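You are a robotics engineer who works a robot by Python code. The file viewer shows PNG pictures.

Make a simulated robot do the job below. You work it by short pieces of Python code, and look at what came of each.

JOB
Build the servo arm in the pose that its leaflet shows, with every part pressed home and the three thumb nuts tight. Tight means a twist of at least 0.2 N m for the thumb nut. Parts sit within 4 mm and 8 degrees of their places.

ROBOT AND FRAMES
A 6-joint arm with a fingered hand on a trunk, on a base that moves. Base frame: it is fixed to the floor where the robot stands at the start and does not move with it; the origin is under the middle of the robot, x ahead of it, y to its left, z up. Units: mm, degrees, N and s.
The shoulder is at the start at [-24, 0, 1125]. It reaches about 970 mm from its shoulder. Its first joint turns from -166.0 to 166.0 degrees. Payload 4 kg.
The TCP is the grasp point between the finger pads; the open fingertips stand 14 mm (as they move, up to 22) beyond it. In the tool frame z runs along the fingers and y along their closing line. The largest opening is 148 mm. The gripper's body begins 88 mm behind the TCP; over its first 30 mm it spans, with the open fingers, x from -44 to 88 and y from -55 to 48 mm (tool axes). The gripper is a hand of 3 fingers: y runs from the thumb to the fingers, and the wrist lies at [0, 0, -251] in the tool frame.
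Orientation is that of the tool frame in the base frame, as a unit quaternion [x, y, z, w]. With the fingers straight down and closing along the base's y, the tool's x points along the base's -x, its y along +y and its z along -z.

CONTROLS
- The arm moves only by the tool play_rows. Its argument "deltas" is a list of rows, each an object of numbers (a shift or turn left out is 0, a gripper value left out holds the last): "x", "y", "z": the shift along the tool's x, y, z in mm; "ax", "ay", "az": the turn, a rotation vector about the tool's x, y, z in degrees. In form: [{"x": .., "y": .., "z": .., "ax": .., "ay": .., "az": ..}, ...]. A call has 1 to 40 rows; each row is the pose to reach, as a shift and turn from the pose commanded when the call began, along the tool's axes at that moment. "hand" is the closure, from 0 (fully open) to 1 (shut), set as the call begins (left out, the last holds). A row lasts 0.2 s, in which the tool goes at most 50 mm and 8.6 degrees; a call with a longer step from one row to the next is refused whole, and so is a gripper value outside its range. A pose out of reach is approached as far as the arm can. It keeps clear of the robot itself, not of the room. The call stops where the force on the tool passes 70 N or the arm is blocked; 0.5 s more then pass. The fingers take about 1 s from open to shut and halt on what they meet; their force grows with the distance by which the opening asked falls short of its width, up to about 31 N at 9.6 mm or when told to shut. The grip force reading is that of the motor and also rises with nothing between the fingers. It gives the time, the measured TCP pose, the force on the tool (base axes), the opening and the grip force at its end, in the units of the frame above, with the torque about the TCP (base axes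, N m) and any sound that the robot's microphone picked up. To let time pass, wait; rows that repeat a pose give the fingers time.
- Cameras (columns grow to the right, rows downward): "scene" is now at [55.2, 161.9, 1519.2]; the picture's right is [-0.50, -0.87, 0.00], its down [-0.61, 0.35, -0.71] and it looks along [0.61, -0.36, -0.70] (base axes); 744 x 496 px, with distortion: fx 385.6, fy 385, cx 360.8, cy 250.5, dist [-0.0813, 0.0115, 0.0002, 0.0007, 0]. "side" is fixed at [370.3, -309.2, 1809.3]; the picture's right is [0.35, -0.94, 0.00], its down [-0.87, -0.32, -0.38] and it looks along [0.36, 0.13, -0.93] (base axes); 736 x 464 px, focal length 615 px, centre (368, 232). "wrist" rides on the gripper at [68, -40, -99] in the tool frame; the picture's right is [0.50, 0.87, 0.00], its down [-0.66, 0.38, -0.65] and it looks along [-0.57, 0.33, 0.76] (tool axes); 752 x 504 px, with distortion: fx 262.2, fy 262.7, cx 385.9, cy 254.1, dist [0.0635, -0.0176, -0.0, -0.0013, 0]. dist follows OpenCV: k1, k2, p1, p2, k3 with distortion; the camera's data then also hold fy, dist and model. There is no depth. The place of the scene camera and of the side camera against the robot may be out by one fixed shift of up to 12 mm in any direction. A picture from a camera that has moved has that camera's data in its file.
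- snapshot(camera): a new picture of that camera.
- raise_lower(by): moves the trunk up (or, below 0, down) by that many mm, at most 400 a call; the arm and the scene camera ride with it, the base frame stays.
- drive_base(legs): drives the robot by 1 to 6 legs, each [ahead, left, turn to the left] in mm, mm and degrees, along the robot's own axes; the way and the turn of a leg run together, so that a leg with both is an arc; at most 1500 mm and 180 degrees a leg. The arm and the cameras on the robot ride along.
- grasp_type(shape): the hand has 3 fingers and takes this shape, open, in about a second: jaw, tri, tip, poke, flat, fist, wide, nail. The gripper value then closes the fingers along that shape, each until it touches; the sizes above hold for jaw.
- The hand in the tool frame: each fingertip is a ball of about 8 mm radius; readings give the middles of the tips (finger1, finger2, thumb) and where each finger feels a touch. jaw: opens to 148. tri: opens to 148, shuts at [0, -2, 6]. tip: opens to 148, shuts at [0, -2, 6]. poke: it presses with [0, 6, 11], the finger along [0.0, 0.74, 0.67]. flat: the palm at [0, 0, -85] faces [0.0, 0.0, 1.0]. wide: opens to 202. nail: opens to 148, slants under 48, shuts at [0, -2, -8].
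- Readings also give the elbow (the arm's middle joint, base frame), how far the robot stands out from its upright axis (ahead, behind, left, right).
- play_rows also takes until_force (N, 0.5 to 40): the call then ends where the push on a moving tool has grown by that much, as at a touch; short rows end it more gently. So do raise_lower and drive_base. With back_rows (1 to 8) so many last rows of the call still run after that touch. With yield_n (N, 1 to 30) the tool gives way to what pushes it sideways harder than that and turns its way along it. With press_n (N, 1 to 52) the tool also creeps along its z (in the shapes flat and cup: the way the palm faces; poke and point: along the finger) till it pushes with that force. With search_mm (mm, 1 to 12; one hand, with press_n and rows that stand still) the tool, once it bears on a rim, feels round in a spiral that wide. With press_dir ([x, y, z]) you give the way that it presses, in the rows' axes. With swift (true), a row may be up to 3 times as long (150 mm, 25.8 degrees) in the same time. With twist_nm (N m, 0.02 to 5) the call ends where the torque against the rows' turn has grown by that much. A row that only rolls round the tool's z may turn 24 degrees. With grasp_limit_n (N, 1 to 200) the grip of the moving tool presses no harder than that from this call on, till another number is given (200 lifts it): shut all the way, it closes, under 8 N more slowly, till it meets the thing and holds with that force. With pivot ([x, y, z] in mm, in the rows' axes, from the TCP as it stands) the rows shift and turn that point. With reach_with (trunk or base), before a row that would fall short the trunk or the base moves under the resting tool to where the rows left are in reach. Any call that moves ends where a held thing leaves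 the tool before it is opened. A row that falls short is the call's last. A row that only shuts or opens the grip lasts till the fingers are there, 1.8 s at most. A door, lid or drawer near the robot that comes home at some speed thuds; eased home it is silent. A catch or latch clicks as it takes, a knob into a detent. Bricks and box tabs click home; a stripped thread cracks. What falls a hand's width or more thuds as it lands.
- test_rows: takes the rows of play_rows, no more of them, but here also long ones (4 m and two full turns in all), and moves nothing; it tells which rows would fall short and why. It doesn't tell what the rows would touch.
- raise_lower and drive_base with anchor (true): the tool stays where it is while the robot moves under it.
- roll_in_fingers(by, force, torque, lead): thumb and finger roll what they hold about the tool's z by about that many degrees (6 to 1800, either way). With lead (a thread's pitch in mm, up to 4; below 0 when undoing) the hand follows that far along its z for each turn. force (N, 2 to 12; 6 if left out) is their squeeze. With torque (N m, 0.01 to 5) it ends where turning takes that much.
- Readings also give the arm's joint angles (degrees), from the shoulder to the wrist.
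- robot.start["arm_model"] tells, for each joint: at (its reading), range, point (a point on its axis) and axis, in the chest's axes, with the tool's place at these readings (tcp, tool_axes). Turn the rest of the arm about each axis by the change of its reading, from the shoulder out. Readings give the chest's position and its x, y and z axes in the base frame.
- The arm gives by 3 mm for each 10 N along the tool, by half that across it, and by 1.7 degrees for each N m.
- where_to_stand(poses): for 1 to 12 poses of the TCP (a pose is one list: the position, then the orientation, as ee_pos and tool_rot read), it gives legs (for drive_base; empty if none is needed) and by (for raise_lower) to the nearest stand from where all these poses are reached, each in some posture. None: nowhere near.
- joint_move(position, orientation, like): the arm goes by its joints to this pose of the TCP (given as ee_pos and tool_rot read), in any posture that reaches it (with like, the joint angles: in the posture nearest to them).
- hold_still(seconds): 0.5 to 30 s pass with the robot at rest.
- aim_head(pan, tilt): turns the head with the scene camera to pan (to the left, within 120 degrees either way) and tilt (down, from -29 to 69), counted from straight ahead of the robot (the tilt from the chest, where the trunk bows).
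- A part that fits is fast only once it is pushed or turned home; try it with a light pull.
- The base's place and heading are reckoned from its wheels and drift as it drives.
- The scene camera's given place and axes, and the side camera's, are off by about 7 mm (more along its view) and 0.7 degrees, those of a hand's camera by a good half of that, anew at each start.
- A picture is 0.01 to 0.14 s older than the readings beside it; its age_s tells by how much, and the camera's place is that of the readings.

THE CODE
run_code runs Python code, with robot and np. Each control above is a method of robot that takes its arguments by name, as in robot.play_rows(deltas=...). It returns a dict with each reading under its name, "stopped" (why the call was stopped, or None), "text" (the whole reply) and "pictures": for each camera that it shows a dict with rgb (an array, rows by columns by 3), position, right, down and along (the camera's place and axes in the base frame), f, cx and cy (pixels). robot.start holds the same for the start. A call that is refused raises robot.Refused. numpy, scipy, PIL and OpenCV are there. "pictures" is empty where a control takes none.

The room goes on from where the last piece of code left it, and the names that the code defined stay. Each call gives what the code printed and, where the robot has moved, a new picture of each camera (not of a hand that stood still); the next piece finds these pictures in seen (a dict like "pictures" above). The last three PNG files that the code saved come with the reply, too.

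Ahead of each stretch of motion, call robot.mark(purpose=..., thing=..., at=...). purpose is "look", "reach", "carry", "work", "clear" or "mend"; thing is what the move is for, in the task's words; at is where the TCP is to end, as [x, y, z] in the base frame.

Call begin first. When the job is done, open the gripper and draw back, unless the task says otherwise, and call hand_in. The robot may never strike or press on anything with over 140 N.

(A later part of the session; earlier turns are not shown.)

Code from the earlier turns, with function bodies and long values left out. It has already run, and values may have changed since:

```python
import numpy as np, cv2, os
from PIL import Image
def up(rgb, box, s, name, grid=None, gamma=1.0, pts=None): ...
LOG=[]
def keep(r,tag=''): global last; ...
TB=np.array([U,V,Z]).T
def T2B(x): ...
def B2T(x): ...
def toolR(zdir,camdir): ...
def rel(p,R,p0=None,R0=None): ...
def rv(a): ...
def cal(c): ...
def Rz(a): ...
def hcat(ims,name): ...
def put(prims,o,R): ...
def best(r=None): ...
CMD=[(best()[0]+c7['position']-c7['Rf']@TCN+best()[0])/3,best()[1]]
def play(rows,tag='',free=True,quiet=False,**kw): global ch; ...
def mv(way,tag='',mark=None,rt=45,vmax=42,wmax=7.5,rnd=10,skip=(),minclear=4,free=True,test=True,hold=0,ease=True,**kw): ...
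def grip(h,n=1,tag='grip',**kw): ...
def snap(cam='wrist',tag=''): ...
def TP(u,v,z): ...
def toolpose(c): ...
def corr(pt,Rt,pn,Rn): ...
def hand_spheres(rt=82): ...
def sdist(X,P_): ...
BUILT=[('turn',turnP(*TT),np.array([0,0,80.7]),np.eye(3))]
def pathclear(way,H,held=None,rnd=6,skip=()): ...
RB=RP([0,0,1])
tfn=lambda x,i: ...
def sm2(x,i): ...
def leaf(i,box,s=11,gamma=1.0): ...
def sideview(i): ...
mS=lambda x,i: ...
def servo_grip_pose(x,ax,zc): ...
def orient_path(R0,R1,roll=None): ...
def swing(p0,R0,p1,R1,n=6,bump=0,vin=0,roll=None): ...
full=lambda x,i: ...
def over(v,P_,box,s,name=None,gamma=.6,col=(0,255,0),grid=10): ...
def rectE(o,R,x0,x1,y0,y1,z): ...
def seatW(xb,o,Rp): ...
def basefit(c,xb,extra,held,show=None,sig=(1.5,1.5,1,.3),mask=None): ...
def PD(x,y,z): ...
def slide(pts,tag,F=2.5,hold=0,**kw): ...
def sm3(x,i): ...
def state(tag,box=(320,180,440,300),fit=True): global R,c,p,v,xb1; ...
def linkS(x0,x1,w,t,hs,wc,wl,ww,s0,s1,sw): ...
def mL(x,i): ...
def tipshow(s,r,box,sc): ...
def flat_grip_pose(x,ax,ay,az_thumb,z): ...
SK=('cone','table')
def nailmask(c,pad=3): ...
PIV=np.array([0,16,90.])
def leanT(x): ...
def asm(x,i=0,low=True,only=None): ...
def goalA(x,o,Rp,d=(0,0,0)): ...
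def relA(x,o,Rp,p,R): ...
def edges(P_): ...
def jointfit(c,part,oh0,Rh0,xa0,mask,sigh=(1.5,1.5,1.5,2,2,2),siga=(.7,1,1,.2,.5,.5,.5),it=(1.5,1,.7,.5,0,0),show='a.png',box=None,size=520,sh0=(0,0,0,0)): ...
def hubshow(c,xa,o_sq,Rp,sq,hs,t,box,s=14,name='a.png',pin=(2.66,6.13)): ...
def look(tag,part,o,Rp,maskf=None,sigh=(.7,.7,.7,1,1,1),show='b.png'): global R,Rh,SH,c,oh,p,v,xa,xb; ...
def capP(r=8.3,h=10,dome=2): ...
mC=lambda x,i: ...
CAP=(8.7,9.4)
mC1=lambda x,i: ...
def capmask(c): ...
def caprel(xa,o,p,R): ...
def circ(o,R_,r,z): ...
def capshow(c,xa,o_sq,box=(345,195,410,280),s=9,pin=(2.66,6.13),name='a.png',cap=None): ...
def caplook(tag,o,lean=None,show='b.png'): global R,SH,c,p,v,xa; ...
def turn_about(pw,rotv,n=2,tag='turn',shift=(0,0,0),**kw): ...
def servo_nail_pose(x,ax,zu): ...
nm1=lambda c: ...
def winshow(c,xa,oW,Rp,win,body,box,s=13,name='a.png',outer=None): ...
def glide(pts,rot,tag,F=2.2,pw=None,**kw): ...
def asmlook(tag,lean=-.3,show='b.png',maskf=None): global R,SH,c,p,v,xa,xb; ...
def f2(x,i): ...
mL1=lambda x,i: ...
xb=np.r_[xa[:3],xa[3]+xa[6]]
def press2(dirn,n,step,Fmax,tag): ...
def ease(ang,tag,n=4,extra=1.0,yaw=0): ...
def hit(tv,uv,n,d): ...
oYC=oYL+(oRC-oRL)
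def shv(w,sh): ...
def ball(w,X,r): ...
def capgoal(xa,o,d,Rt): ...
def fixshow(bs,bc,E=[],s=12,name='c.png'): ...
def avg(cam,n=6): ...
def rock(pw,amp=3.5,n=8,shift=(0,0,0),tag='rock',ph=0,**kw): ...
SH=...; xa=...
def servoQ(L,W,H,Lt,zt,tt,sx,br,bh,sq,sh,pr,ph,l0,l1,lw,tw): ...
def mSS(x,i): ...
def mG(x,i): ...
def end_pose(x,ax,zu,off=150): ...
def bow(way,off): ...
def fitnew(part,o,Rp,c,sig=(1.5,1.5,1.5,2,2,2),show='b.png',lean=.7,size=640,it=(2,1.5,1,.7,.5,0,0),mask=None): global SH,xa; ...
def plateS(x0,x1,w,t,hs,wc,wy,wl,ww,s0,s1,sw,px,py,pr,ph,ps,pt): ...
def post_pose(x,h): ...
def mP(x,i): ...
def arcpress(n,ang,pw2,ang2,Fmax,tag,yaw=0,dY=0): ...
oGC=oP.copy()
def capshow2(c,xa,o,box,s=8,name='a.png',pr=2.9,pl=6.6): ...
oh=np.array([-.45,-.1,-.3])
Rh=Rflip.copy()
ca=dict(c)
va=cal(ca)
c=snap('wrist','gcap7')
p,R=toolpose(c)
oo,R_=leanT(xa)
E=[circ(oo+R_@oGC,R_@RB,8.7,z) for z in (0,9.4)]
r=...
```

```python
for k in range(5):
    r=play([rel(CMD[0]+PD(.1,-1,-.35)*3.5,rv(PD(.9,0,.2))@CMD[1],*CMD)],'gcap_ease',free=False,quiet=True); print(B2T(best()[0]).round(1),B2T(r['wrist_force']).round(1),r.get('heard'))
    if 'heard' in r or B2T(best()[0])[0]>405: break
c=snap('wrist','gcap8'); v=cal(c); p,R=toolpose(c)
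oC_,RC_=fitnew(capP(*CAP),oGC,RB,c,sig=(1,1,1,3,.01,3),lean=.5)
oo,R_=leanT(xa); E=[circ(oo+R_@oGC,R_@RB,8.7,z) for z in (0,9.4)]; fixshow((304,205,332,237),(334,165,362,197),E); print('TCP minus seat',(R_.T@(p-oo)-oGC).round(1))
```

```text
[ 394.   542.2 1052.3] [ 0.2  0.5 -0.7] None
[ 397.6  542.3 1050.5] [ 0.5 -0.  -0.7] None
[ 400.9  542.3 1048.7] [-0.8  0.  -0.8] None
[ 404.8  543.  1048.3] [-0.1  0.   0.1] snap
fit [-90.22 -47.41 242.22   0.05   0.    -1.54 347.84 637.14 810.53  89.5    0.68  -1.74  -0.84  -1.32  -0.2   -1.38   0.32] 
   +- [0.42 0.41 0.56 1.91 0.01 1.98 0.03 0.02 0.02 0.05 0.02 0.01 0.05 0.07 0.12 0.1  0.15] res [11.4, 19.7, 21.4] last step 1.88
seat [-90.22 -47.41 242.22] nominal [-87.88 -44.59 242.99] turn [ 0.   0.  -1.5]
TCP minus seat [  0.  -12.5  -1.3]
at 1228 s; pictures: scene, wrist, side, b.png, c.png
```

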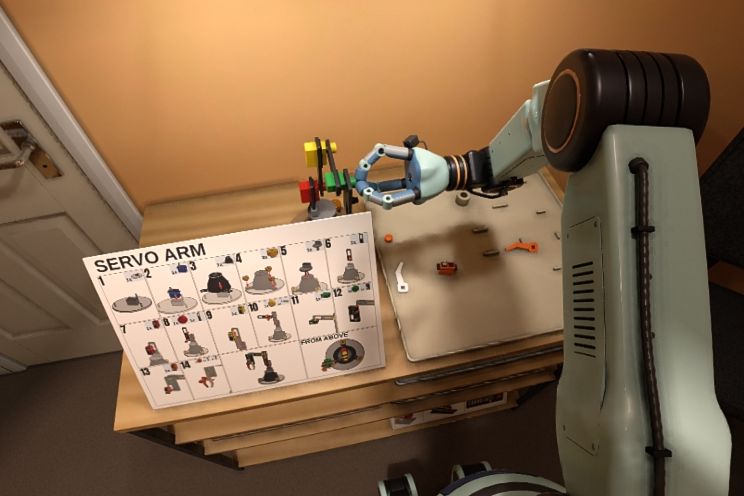

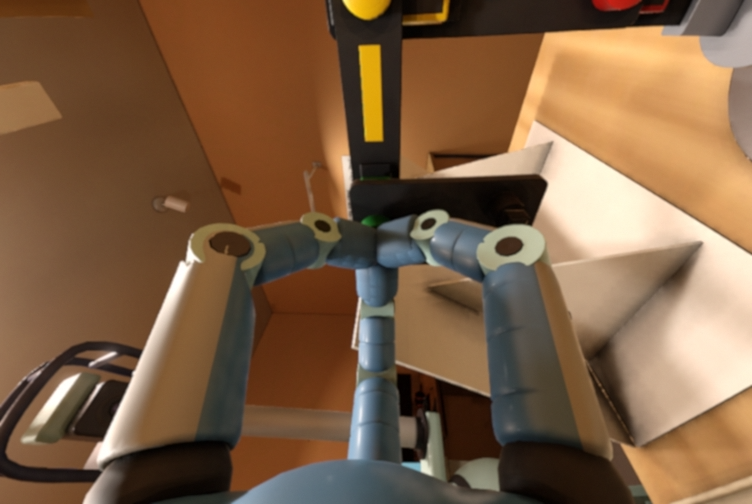

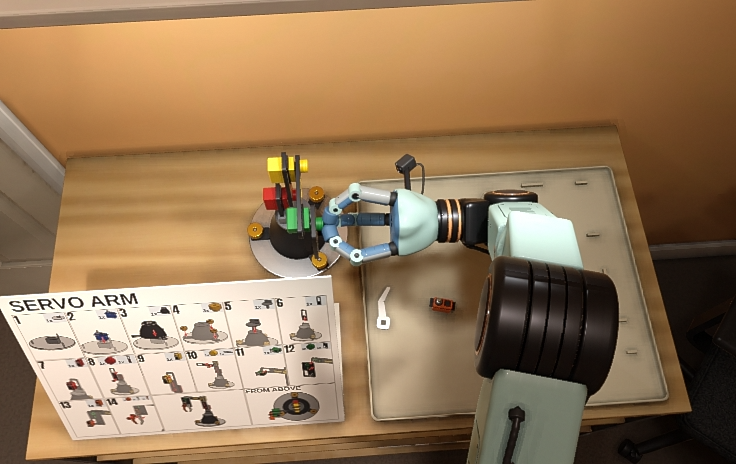

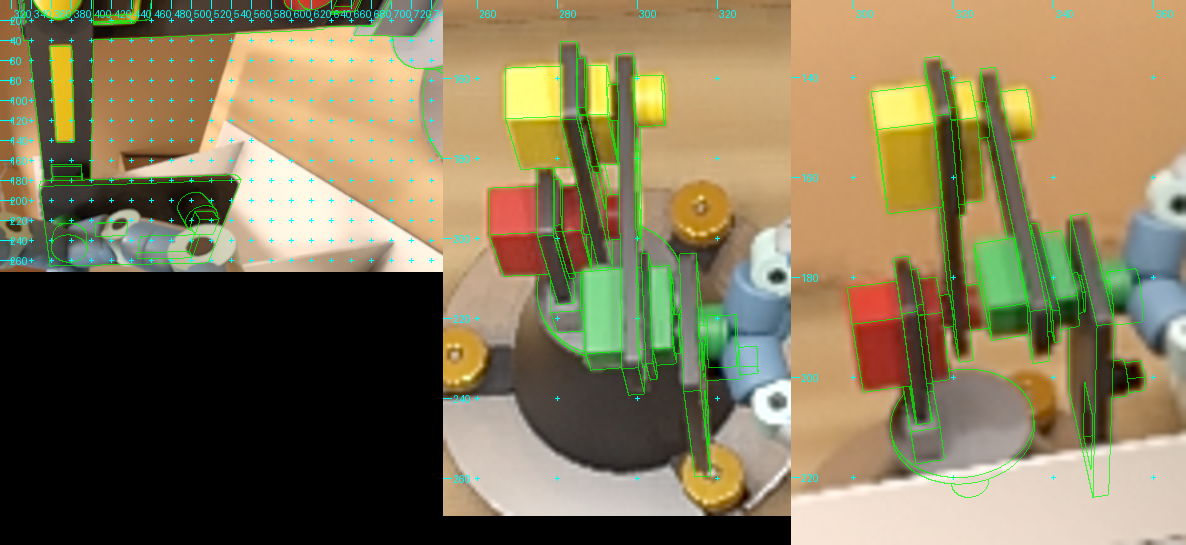

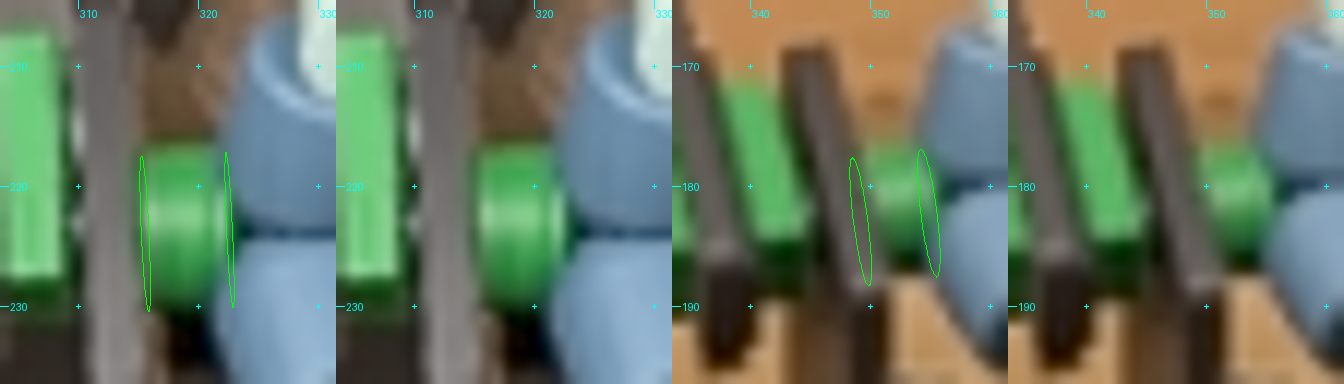

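```python
BUILT.append(('gcap',capP(*CAP),oGC+[0,0,.5],RB))
pn,Rn=toolpose(c); oo,R_=leanT(xa); Rt=toolR(PD(0,1,0),PD(1,0,0)); pY=oo+R_@(oYC+[0,-1.3,0]); print(B2T(pY))
pc,Rc=corr(pY,Rt,pn,Rn); yb=(TB@Rz(xb[3])).T@(CMD[0]-pc); print(yb)
way=[(pc+PD(yb[0],yb[1]-10,yb[2]),Rc),(pc+PD(0,yb[1]-10,0),Rc),(pc+PD(0,-15,0),Rc)]
qs=pathclear(way,hand_spheres(20),skip=()); 
H=hand_spheres(20); print('at grip',[round(float(v_)) for v_ in (sdist(pY+H[:,:3]@Rt.T,[q for n_,pr,o_,RR in BUILT if n_ in('gplate','gcap','green','rlink','rcap') for q in put(pr,oo+R_@o_,R_@RR)])-H[:,3])])
r=mv(way,'to_ycap_hold',mark=('reach','bracket (by way of the yellow cap)'),rt=20,skip=SK,rnd=8,hand=.85,hold=1,vmax=25)
c=snap('wrist','hold0'); v=cal(c); p,R=toolpose(c)
_,_,xa,SH=jointfit(c,None,oh,Rh,xa,nailmask(c,2),siga=(.7,1,1,.5,1,.7,.5),it=(2,1.5,1,.5,0,0),sh0=SH,size=640,show='b.png')
oo,R_=leanT(xa); print('TCP minus ycap seat',(R_.T@(p-oo)-oYC).round(1))
```

```text
[ 375.78  631.61 1053.58]
[-88.48 -28.65  -4.96]
hand [1, 0, 10, 20, 7, 0]
floor [985, 988, 989, 991, 991, 991]
rows 6 ikerr 0.0 maxdq 6.7 qend [  9.  57.   0.  67.  83. 100.  78.] {'leaflet': (35, 15, 0), 'table': (185, 30, 0), 'wall': (97, 31, 4)}
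at grip [96, 82, 67, 51, 41, 32, 22, 14, 6, 66, 50, 34, 17, 13, 13, 17, 18, 7, 98, 83, 69, 55, 45, 35, 24, 14, 5, 81, 114, 142, 174, 126, 132]
[to_ycap_hold] t=1229.9 T [ 390.28  631.3  1053.16] dev [-0.63  0.01 -0.18] F(T) [-0.2  0.1  0.7] M(T) [-0.01  0.    0.03] open 21.9 grip 0.1 q [  9  57  67  83 100  78]
fit [ -0.45  -0.1   -0.3    0.     0.     0.   346.84 638.2  810.08  89.17   0.39  -2.47  -0.1    0.13  -0.78  -0.03  -0.59] 
   +- [0.   0.   0.   0.   0.   0.   0.03 0.02 0.02 0.04 0.03 0.02 0.04 0.09 0.15 0.11 0.17] res [9.3, 20.6, 21.1] last step 0.09
TCP minus ycap seat [  1.  -16.9   0.1]
at 1230 s; pictures: scene, wrist, side, b.png
```

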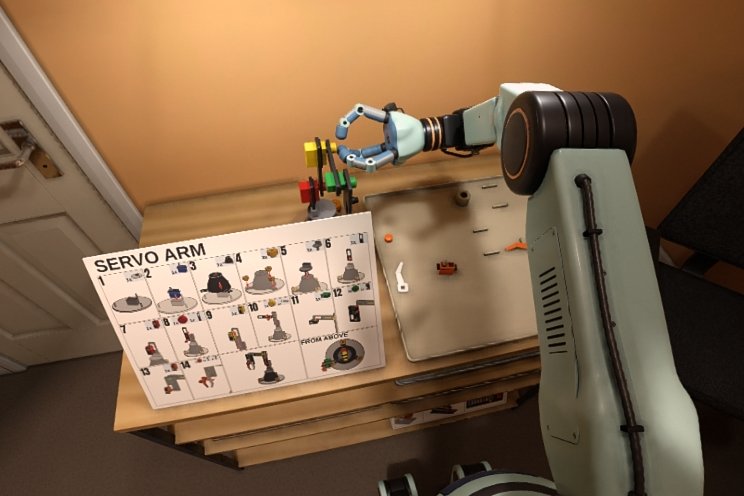

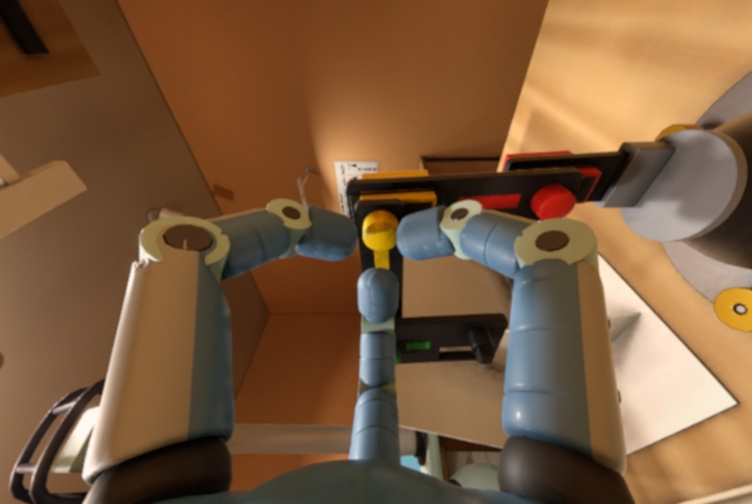

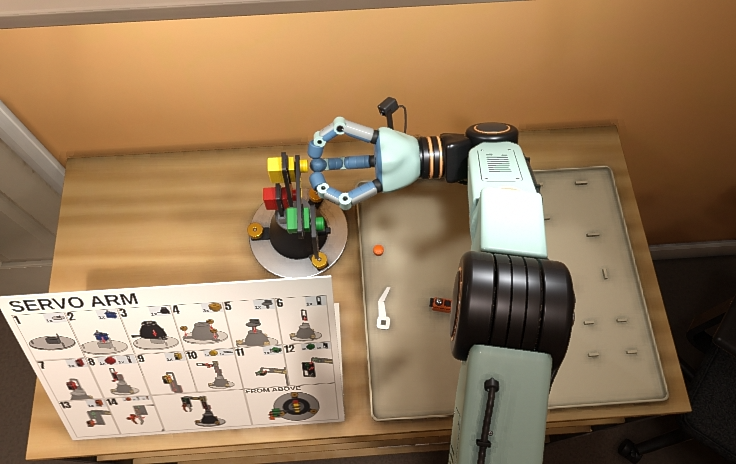

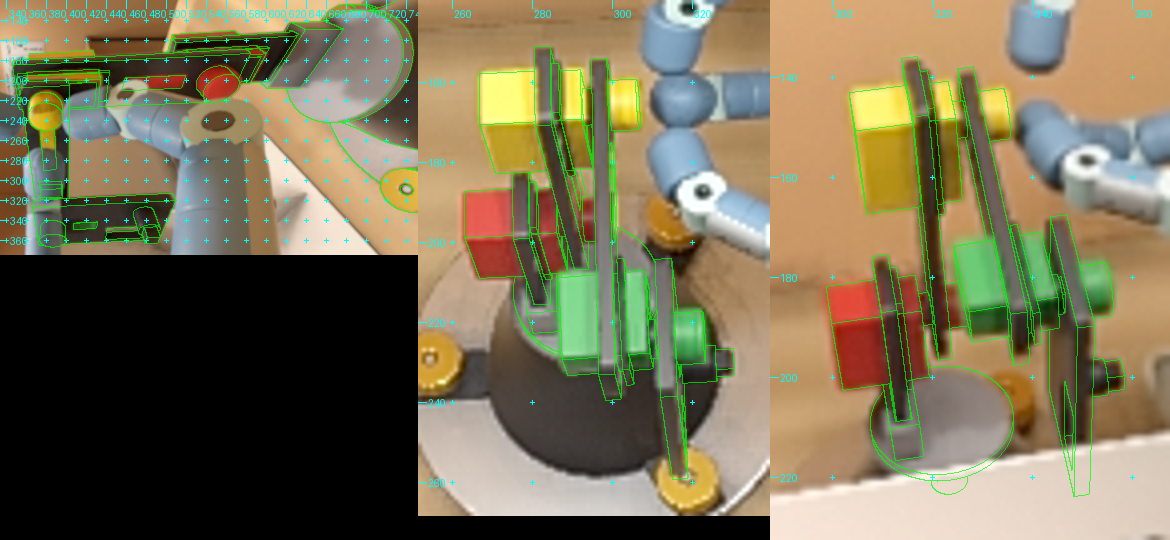

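```python
up(avg('wrist',4),(520,110,720,260),7,'a.png',grid=20,gamma=.55)
e0=R_.T@(p-oo)-oYC
r=slide([(-e0[0]*.6,5,0),(-e0[0],10,0),(-e0[0],14,0),(-e0[0],-e0[1]-.6,0)],'hold_in',F=None)
r=grip(.96,2,grasp_limit_n=8)
pG,RG0=best(); ctr=TP(B2T(pG)[0]-4,638.2,pG[2]+.6); print('grip at',B2T(pG),'centre',B2T(ctr))
piv=T2B(xa[:3])+TB@Rz(xa[3])@PIV; CG=(CMD[0].copy(),CMD[1].copy())
def lean_to(pt):
    """commanded pose that carries the gripped point to pt, turning the tool with the build"""
    a_,b_=pG-piv,pt-piv; w_=np.cross(a_,b_)/np.linalg.norm(a_)/np.linalg.norm(b_); return pt+(CG[0]-pG),rv(np.degrees(w_))@CG[1]
robot.mark(purpose='work',thing='bracket (work it home in its slot)',at=[float(x) for x in ctr])
r=play([rel(*lean_to(pG+(ctr-pG)*t),*CMD) for t in (.2,.45,.7,.9,1,1,1)],'brk_upright',free=False); print(r['fingertips'],r.get('touch'))
c=snap('wrist','hold1'); x0=xa.copy(); x0[4:6]=(-.8,0)
_,_,x1,SH=jointfit(c,None,oh,Rh,x0,nailmask(c,2),siga=(.7,1,1,.5,1,1,.5),it=(2,1.5,1,.5,0,0),sh0=SH,size=640,show='b.png')
```

```text
[hold_in] t=1231.1 T [ 374.21  630.67 1053.74] dev [-0.2   0.4   0.45] F(T) [ 0.3 -0.9 -0.7] M(T) [-0.02  0.01  0.01] open 22.0 grip 0.1 q [ 8 56 68 84 99 78]
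   went (plate XYZ) [-0.6 16.1  0.6]
[grip] t=1232.3 T [ 373.95  630.72 1053.5 ] dev [-0.45  0.45  0.21] F(T) [-0.2  0.3  0.4] M(T) [0.05 0.03 0.  ] open 15.1 grip 5.1 q [ 8 56 68 84 99 78]
   meanF(T) [-0.15 -0.09  0.08]
   tips [[13.8, 8.3, -8.5], [-11.3, 7.4, -8.7], [0.3, -14.8, -8.9]] touch [[8.9, 5.3, -8.3], [-7.1, 4.6, -8.9], [1.9, -9.0, -9.3]]
grip at [ 373.95  630.72 1053.5 ] centre [ 369.95  638.2  1054.1 ]
[brk_upright] t=1233.8 T [ 370.11  638.25 1053.69] dev [-0.29  0.5  -0.19] F(T) [-0.2 -0.9  0.3] M(T) [ 0.03  0.02 -0.02] open 15.2 grip 6.0 q [ 7 57 65 83 98 82]
   meanF(T) [-0.23 -0.41 -0.46]
[[13.8, 8.3, -8.5], [-11.3, 7.4, -8.7], [0.3, -14.8, -8.9]] [[9.0, 5.6, -7.8], [-6.3, 4.0, -8.3], [0.8, -9.3, -8.6]]
fit [ -0.45  -0.1   -0.3    0.     0.     0.   346.8  638.24 809.92  89.48  -0.95  -0.31   0.89  -0.59  -0.91  -0.32  -0.5 ] 
   +- [0.   0.   0.   0.   0.   0.   0.03 0.03 0.03 0.05 0.03 0.03 0.05 0.1  0.15 0.12 0.17] res [9.6, 22.3, 21.7] last step 0.07
at 1234 s; pictures: scene, wrist, side, a.png, b.png
```

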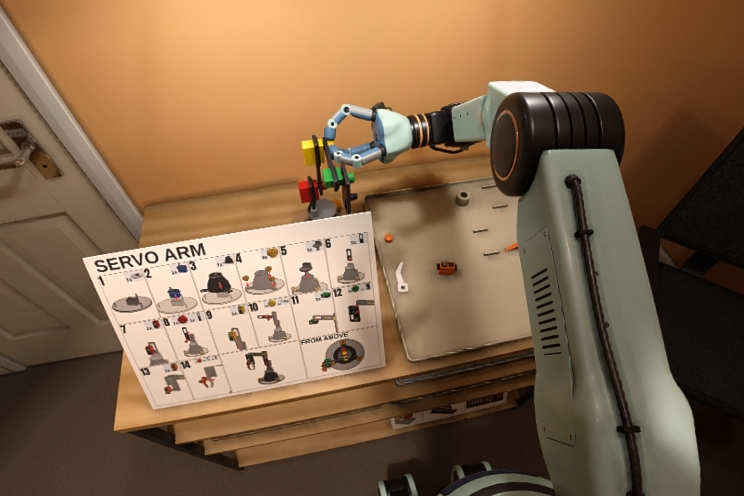

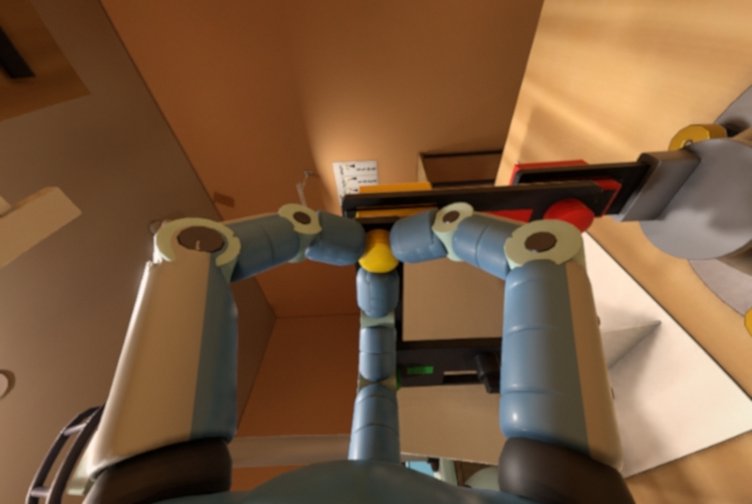

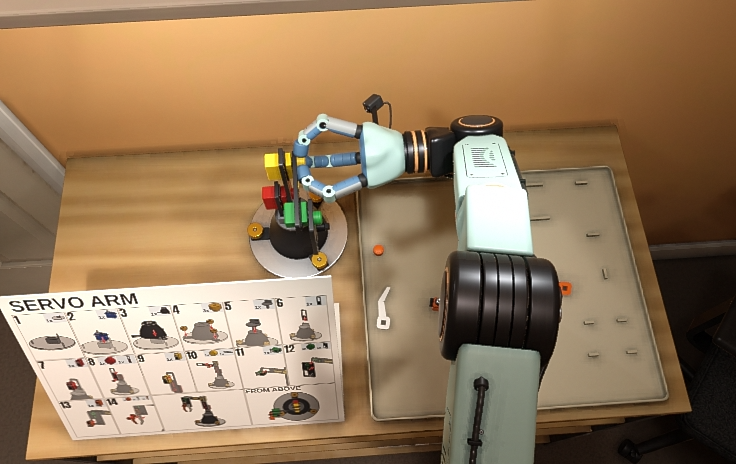

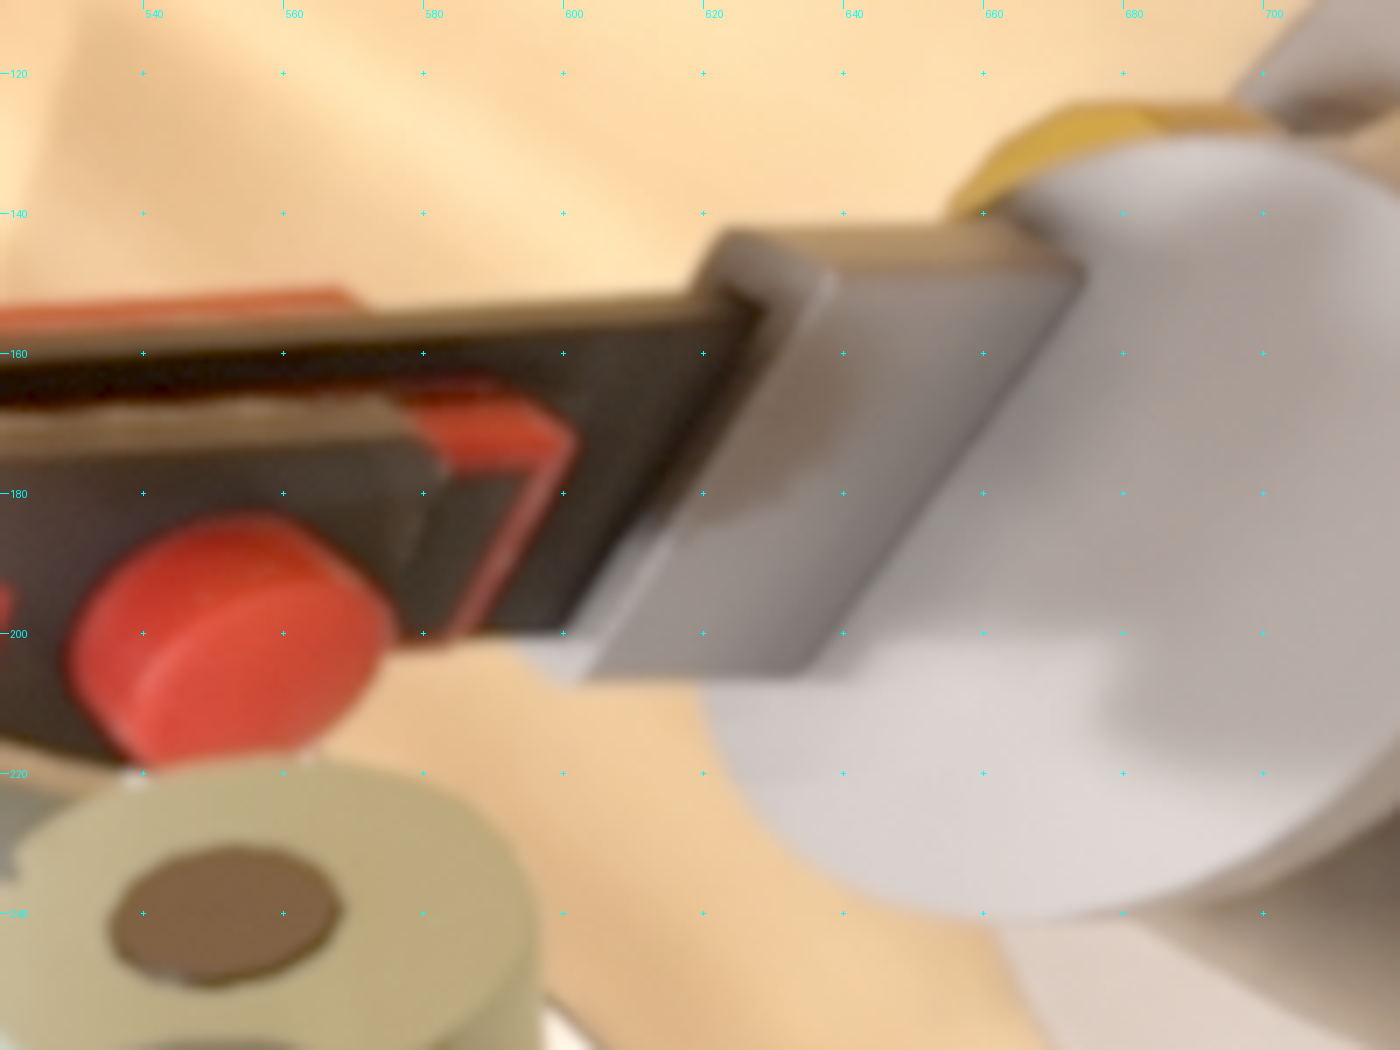

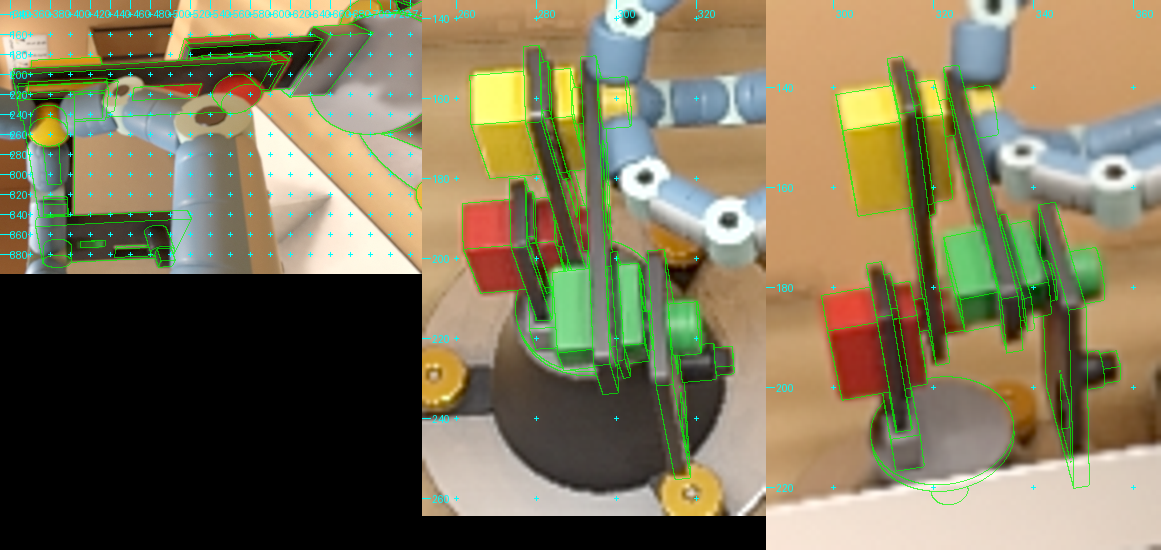

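```python
import inspect
import glob; print(sorted(glob.glob('*.png')))
for cam in ('side','scene','wrist'):
    c_=snap(cam); Image.fromarray(c_['rgb']).resize((c_['rgb'].shape[1]*2,c_['rgb'].shape[0]*2),Image.LANCZOS).save({'side':'a.png','scene':'b.png','wrist':'c.png'}[cam])
```

```text
['a.png', 'b.png', 'c.png', 't.png', 't0.png', 't1.png', 't175.png', 't2.png', 't3.png']
at 1234 s; pictures: a.png, b.png, c.png
```

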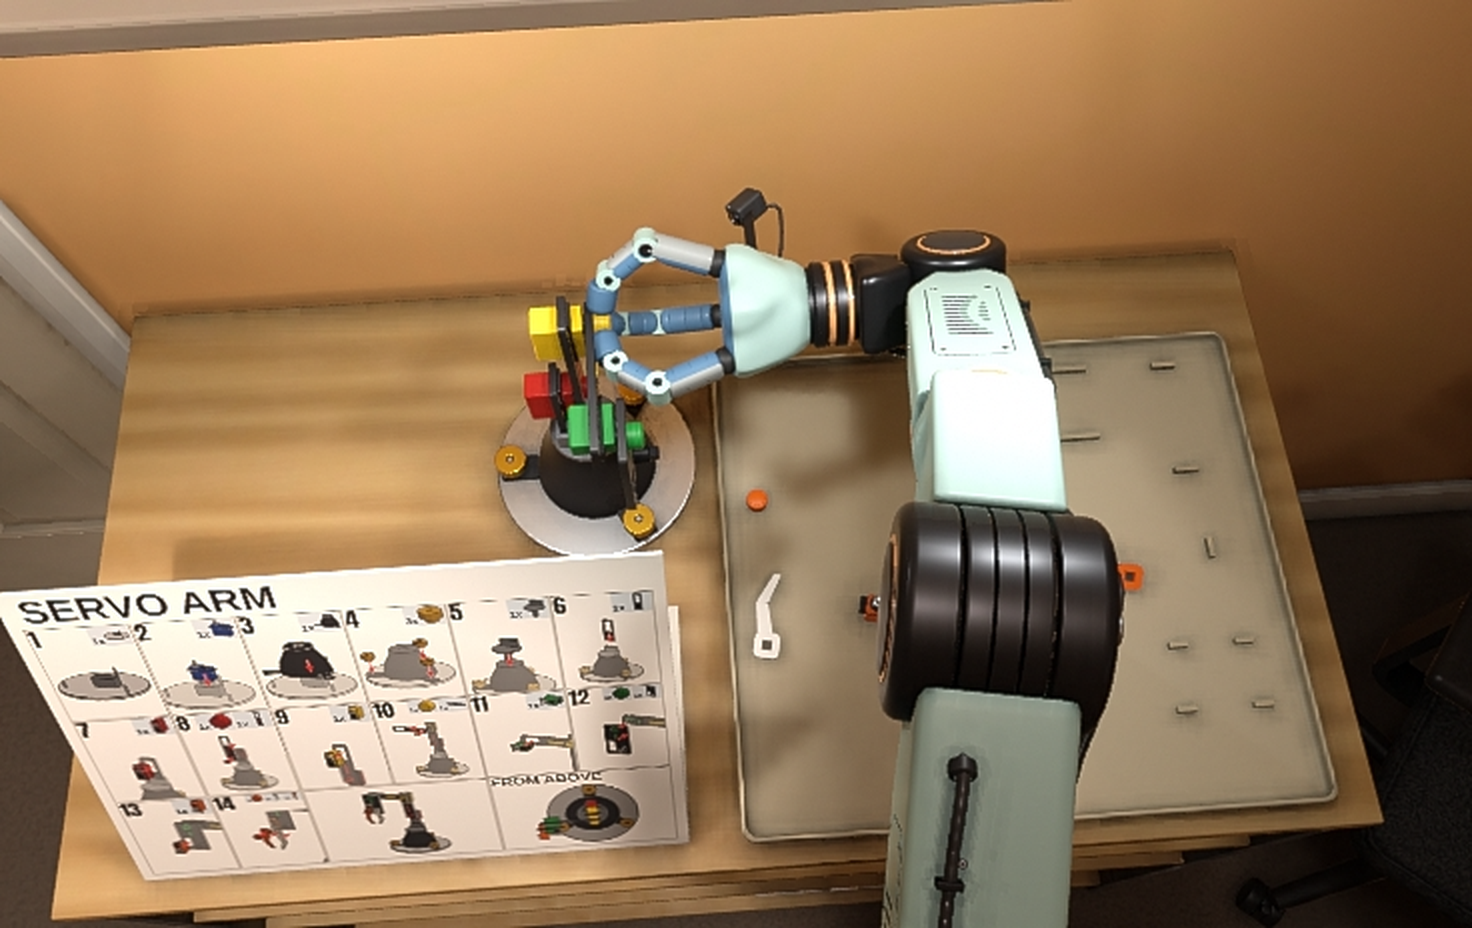

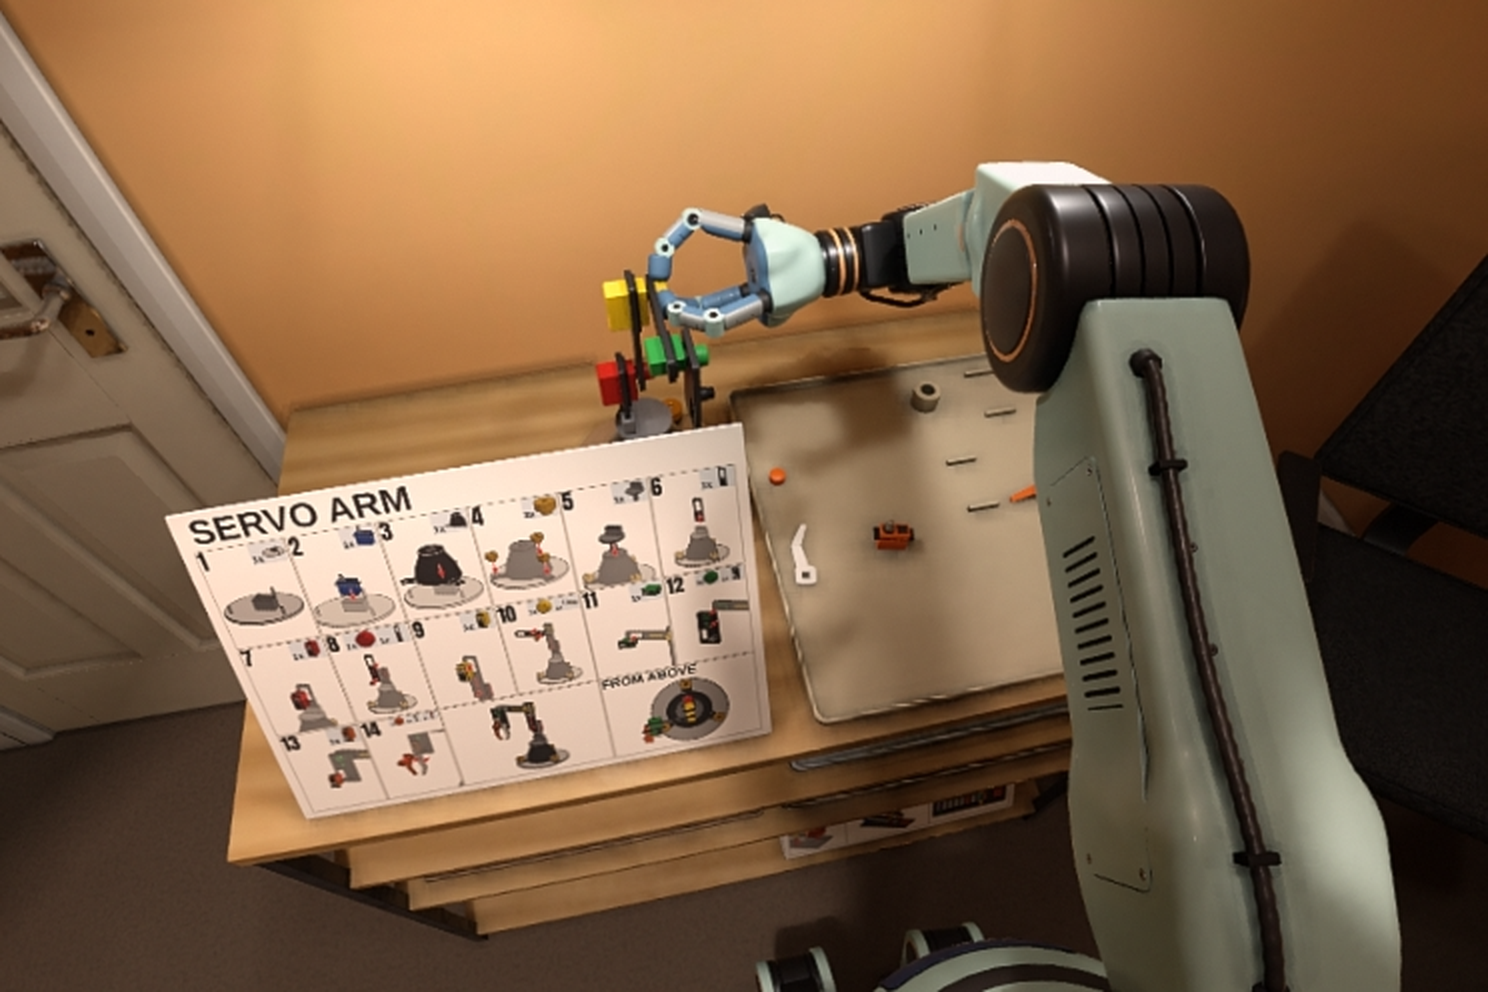

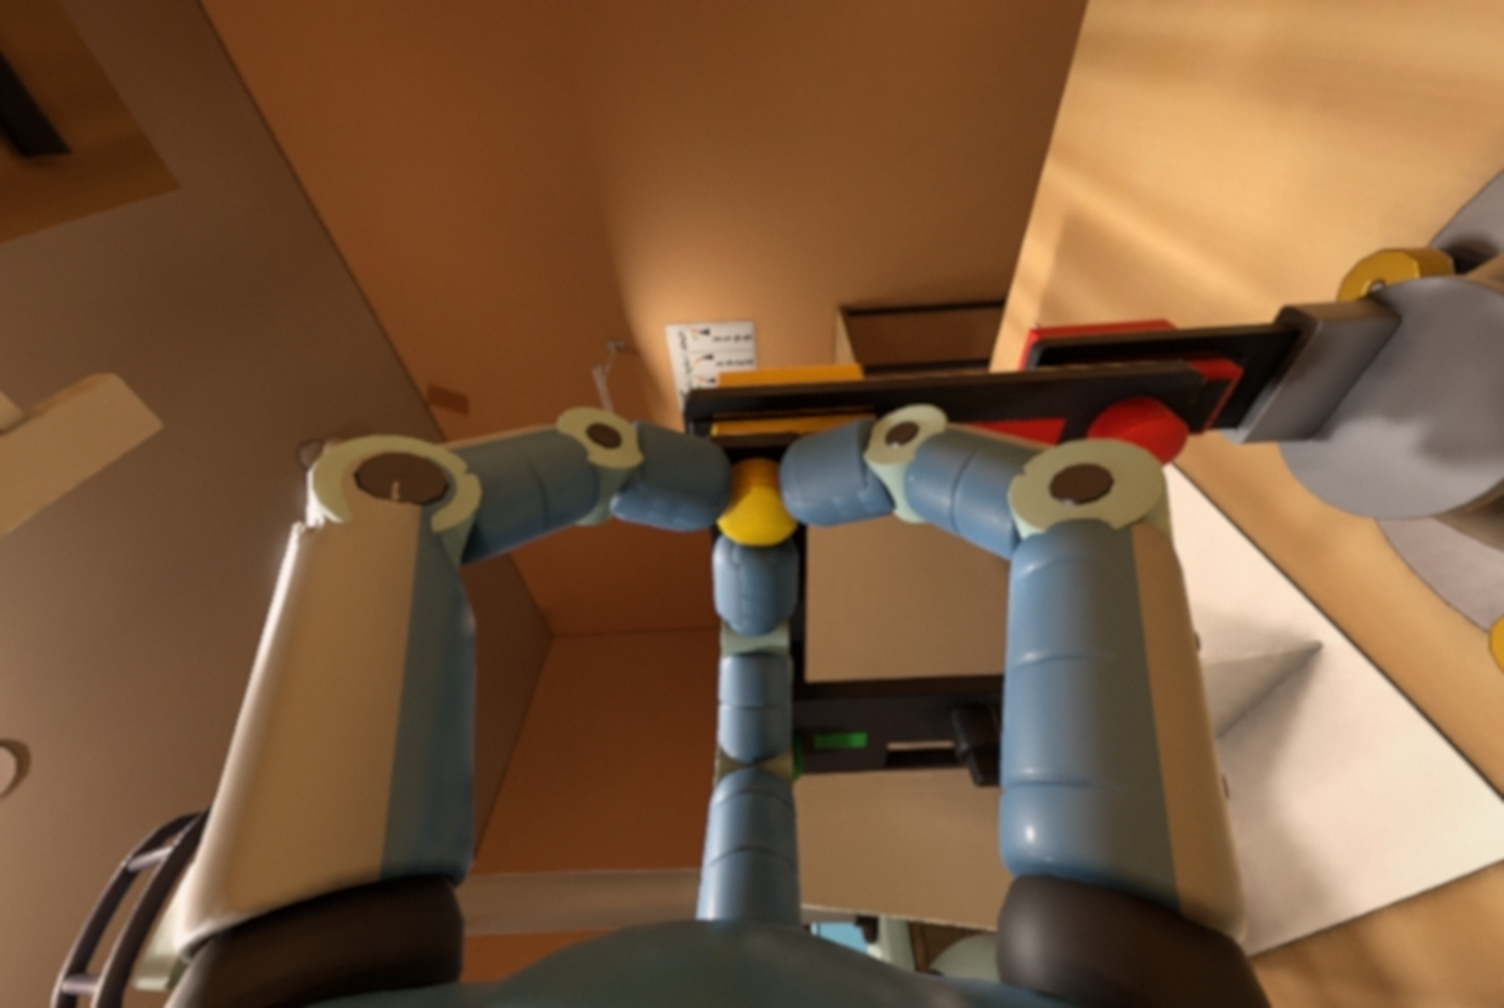

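```python
robot.mark(purpose='work',thing='bracket',at=[float(x) for x in ctr])
rows=[]
N_=36
for k in range(1,N_+1):
    a=2*np.pi*k/12; rad=min(k/3,1)*4.0*(1-k/N_)**0.9
    pt=ctr+PD(rad*np.cos(a),rad*np.sin(a),-min(k/3,1)*1.2)
    rows.append(rel(*lean_to(pt),*CMD))
r=play(rows,'brk_spiral',free=False,until_force=5.0)
print(r['fingertips'],r.get('touch'))
```

```text
[brk_spiral] t=1241.3 T [ 369.42  638.27 1052.96] dev [-0.98  0.52  0.27] F(T) [ 0.5 -0.3  0.3] M(T) [ 0.01 -0.    0.  ] open 14.8 grip 5.0 q [ 7 57 65 83 98 82]
[[13.9, 6.9, -7.7], [-13.3, 6.9, -8.1], [0.3, -14.8, -8.9]] [[9.0, 3.6, -7.6], [-7.9, 3.1, -8.8], [0.7, -8.9, -9.6]]
at 1241 s; pictures: scene, wrist, side
```

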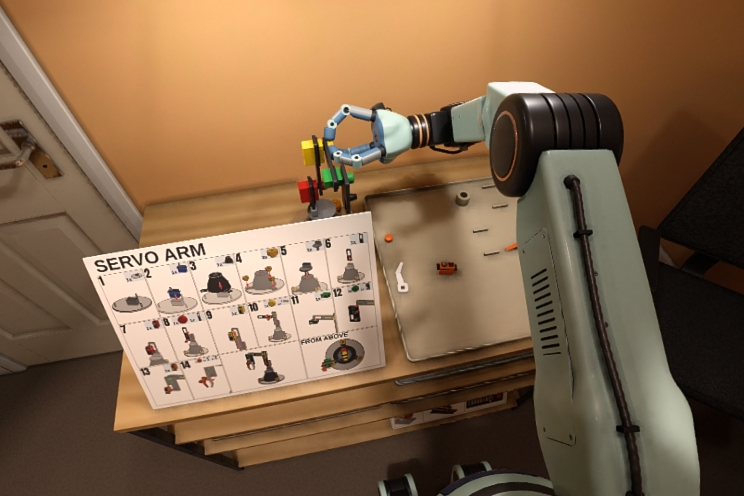

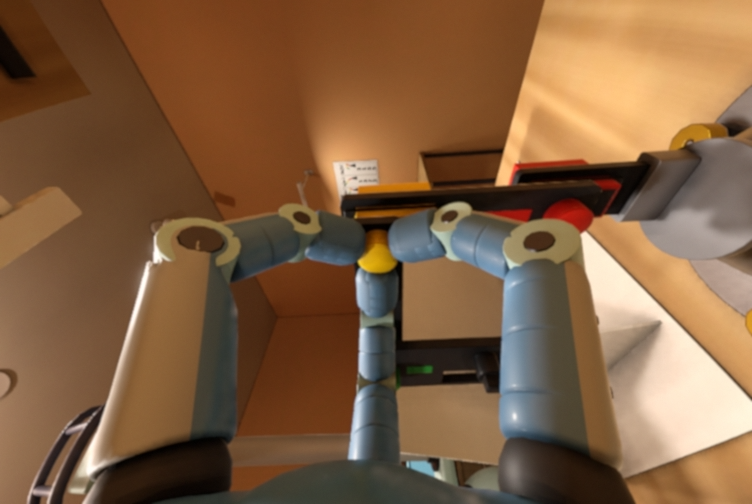

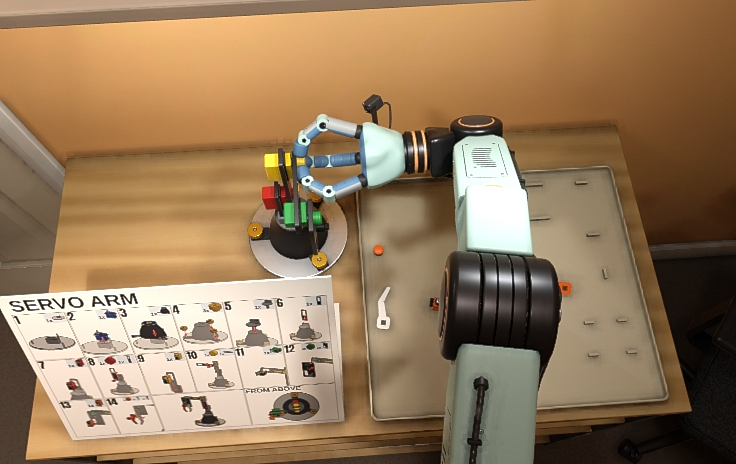

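```python
for i,r_ in enumerate(LOG):
    if 'heard' in r_: print(i,r_['tag'],r_['time_s'],r_['heard'],B2T(r_['wrist_force']).round(1))
print()
for i,r_ in enumerate(LOG):
    if any(s in r_['tag'] for s in ('brk','brack','turnt','tt','disc')): print(i,r_['tag'],r_['time_s'],B2T(r_['ee_pos']).round(1),B2T(r_['wrist_force']).round(1),r_['opening'],r_['stopped'])
print(PIV)
```

```text
28 blue9 62.0 snap [ 0.3  0.3 -2.7]
32 rel 65.3 pop [ 0.5 -0.3  0. ]
63 touch 97.6 snap [-0.5 -0.2  1.3]
451 wiggle 909.0 snap [-0.3 -1.8  5.3]
505 red_press 980.7 snap [ 3.4 -0.4 -0.4]
524 rlink_press 1006.9 snap [ 2.5 -0.8 -1. ]
540 rcap_off 1028.6 snap [-0.4 -0.6 -1.2]
558 yel_press 1055.4 snap [ 3.5 -0.2  2.7]
581 ylink_press 1084.2 snap [ 3.8 -0.1  0.7]
626 ycap_ease 1137.3 snap [ 1.4 -1.  -0.3]
648 green_press 1165.6 snap [ 2.2  0.1 -0.2]
665 plate_press 1188.6 snap [ 1.1  0.9 -0.7]
702 gcap_ease 1228.2 snap [-0.1  0.   0.1]

453 to_brk 913.7 [781.3 671.  858.7] [ 0.6 -0.5 -0.3] 70.7 None
454 brk_down 915.9 [780.1 670.2 820.5] [-0.4 -0.8  0.3] 70.7 None
456 brk_lift 918.7 [781.6 664.1 869.6] [ 0.9 -0.3 -1.1] 33.7 None
458 brk_carry 924.2 [339.4 644.5 982. ] [-0.3  0.6  0.1] 31.9 None
459 brk_in 926.0 [335.2 643.4 963.5] [-0.2  1.3 -1.1] 31.7 stopped in row 6: the force on the tool changed by as much as was asked; the commanded pose now lies on the row's line, as far along as the tool got
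460 brk_in2 929.4 [335.9 644.1 944.5] [-0.8 -0.1  1.7] 30.2 stopped in row 14: the force on the tool changed by as much as was asked; the commanded pose now lies on the row's line, as far along as the tool got
466 brk_top 933.6 [336.6 636.7 941.1] [ 0.8  0.2 -0.2] 83.6 None
467 brk_press 934.9 [337.4 637.8 931.8] [ 0.7 -0.3  1.2] 84.6 None
475 brk_up 941.1 [335.5 638.2 955.6] [-0.3 -0.4 -0.7] 62.2 None
482 brk_press 948.2 [337.4 639.1 948.3] [-0.9  0.3  1. ] 51.3 None
706 brk_upright 1233.8 [ 369.5  638.6 1053.3] [-0.2 -0.9  0.3] 15.2 None
707 brk_spiral 1241.3 [ 369.   639.  1052.6] [ 0.5 -0.3  0.3] 14.8 None
[ 0. 16. 90.]
at 1241 s; pictures: none, as the robot has not moved
```

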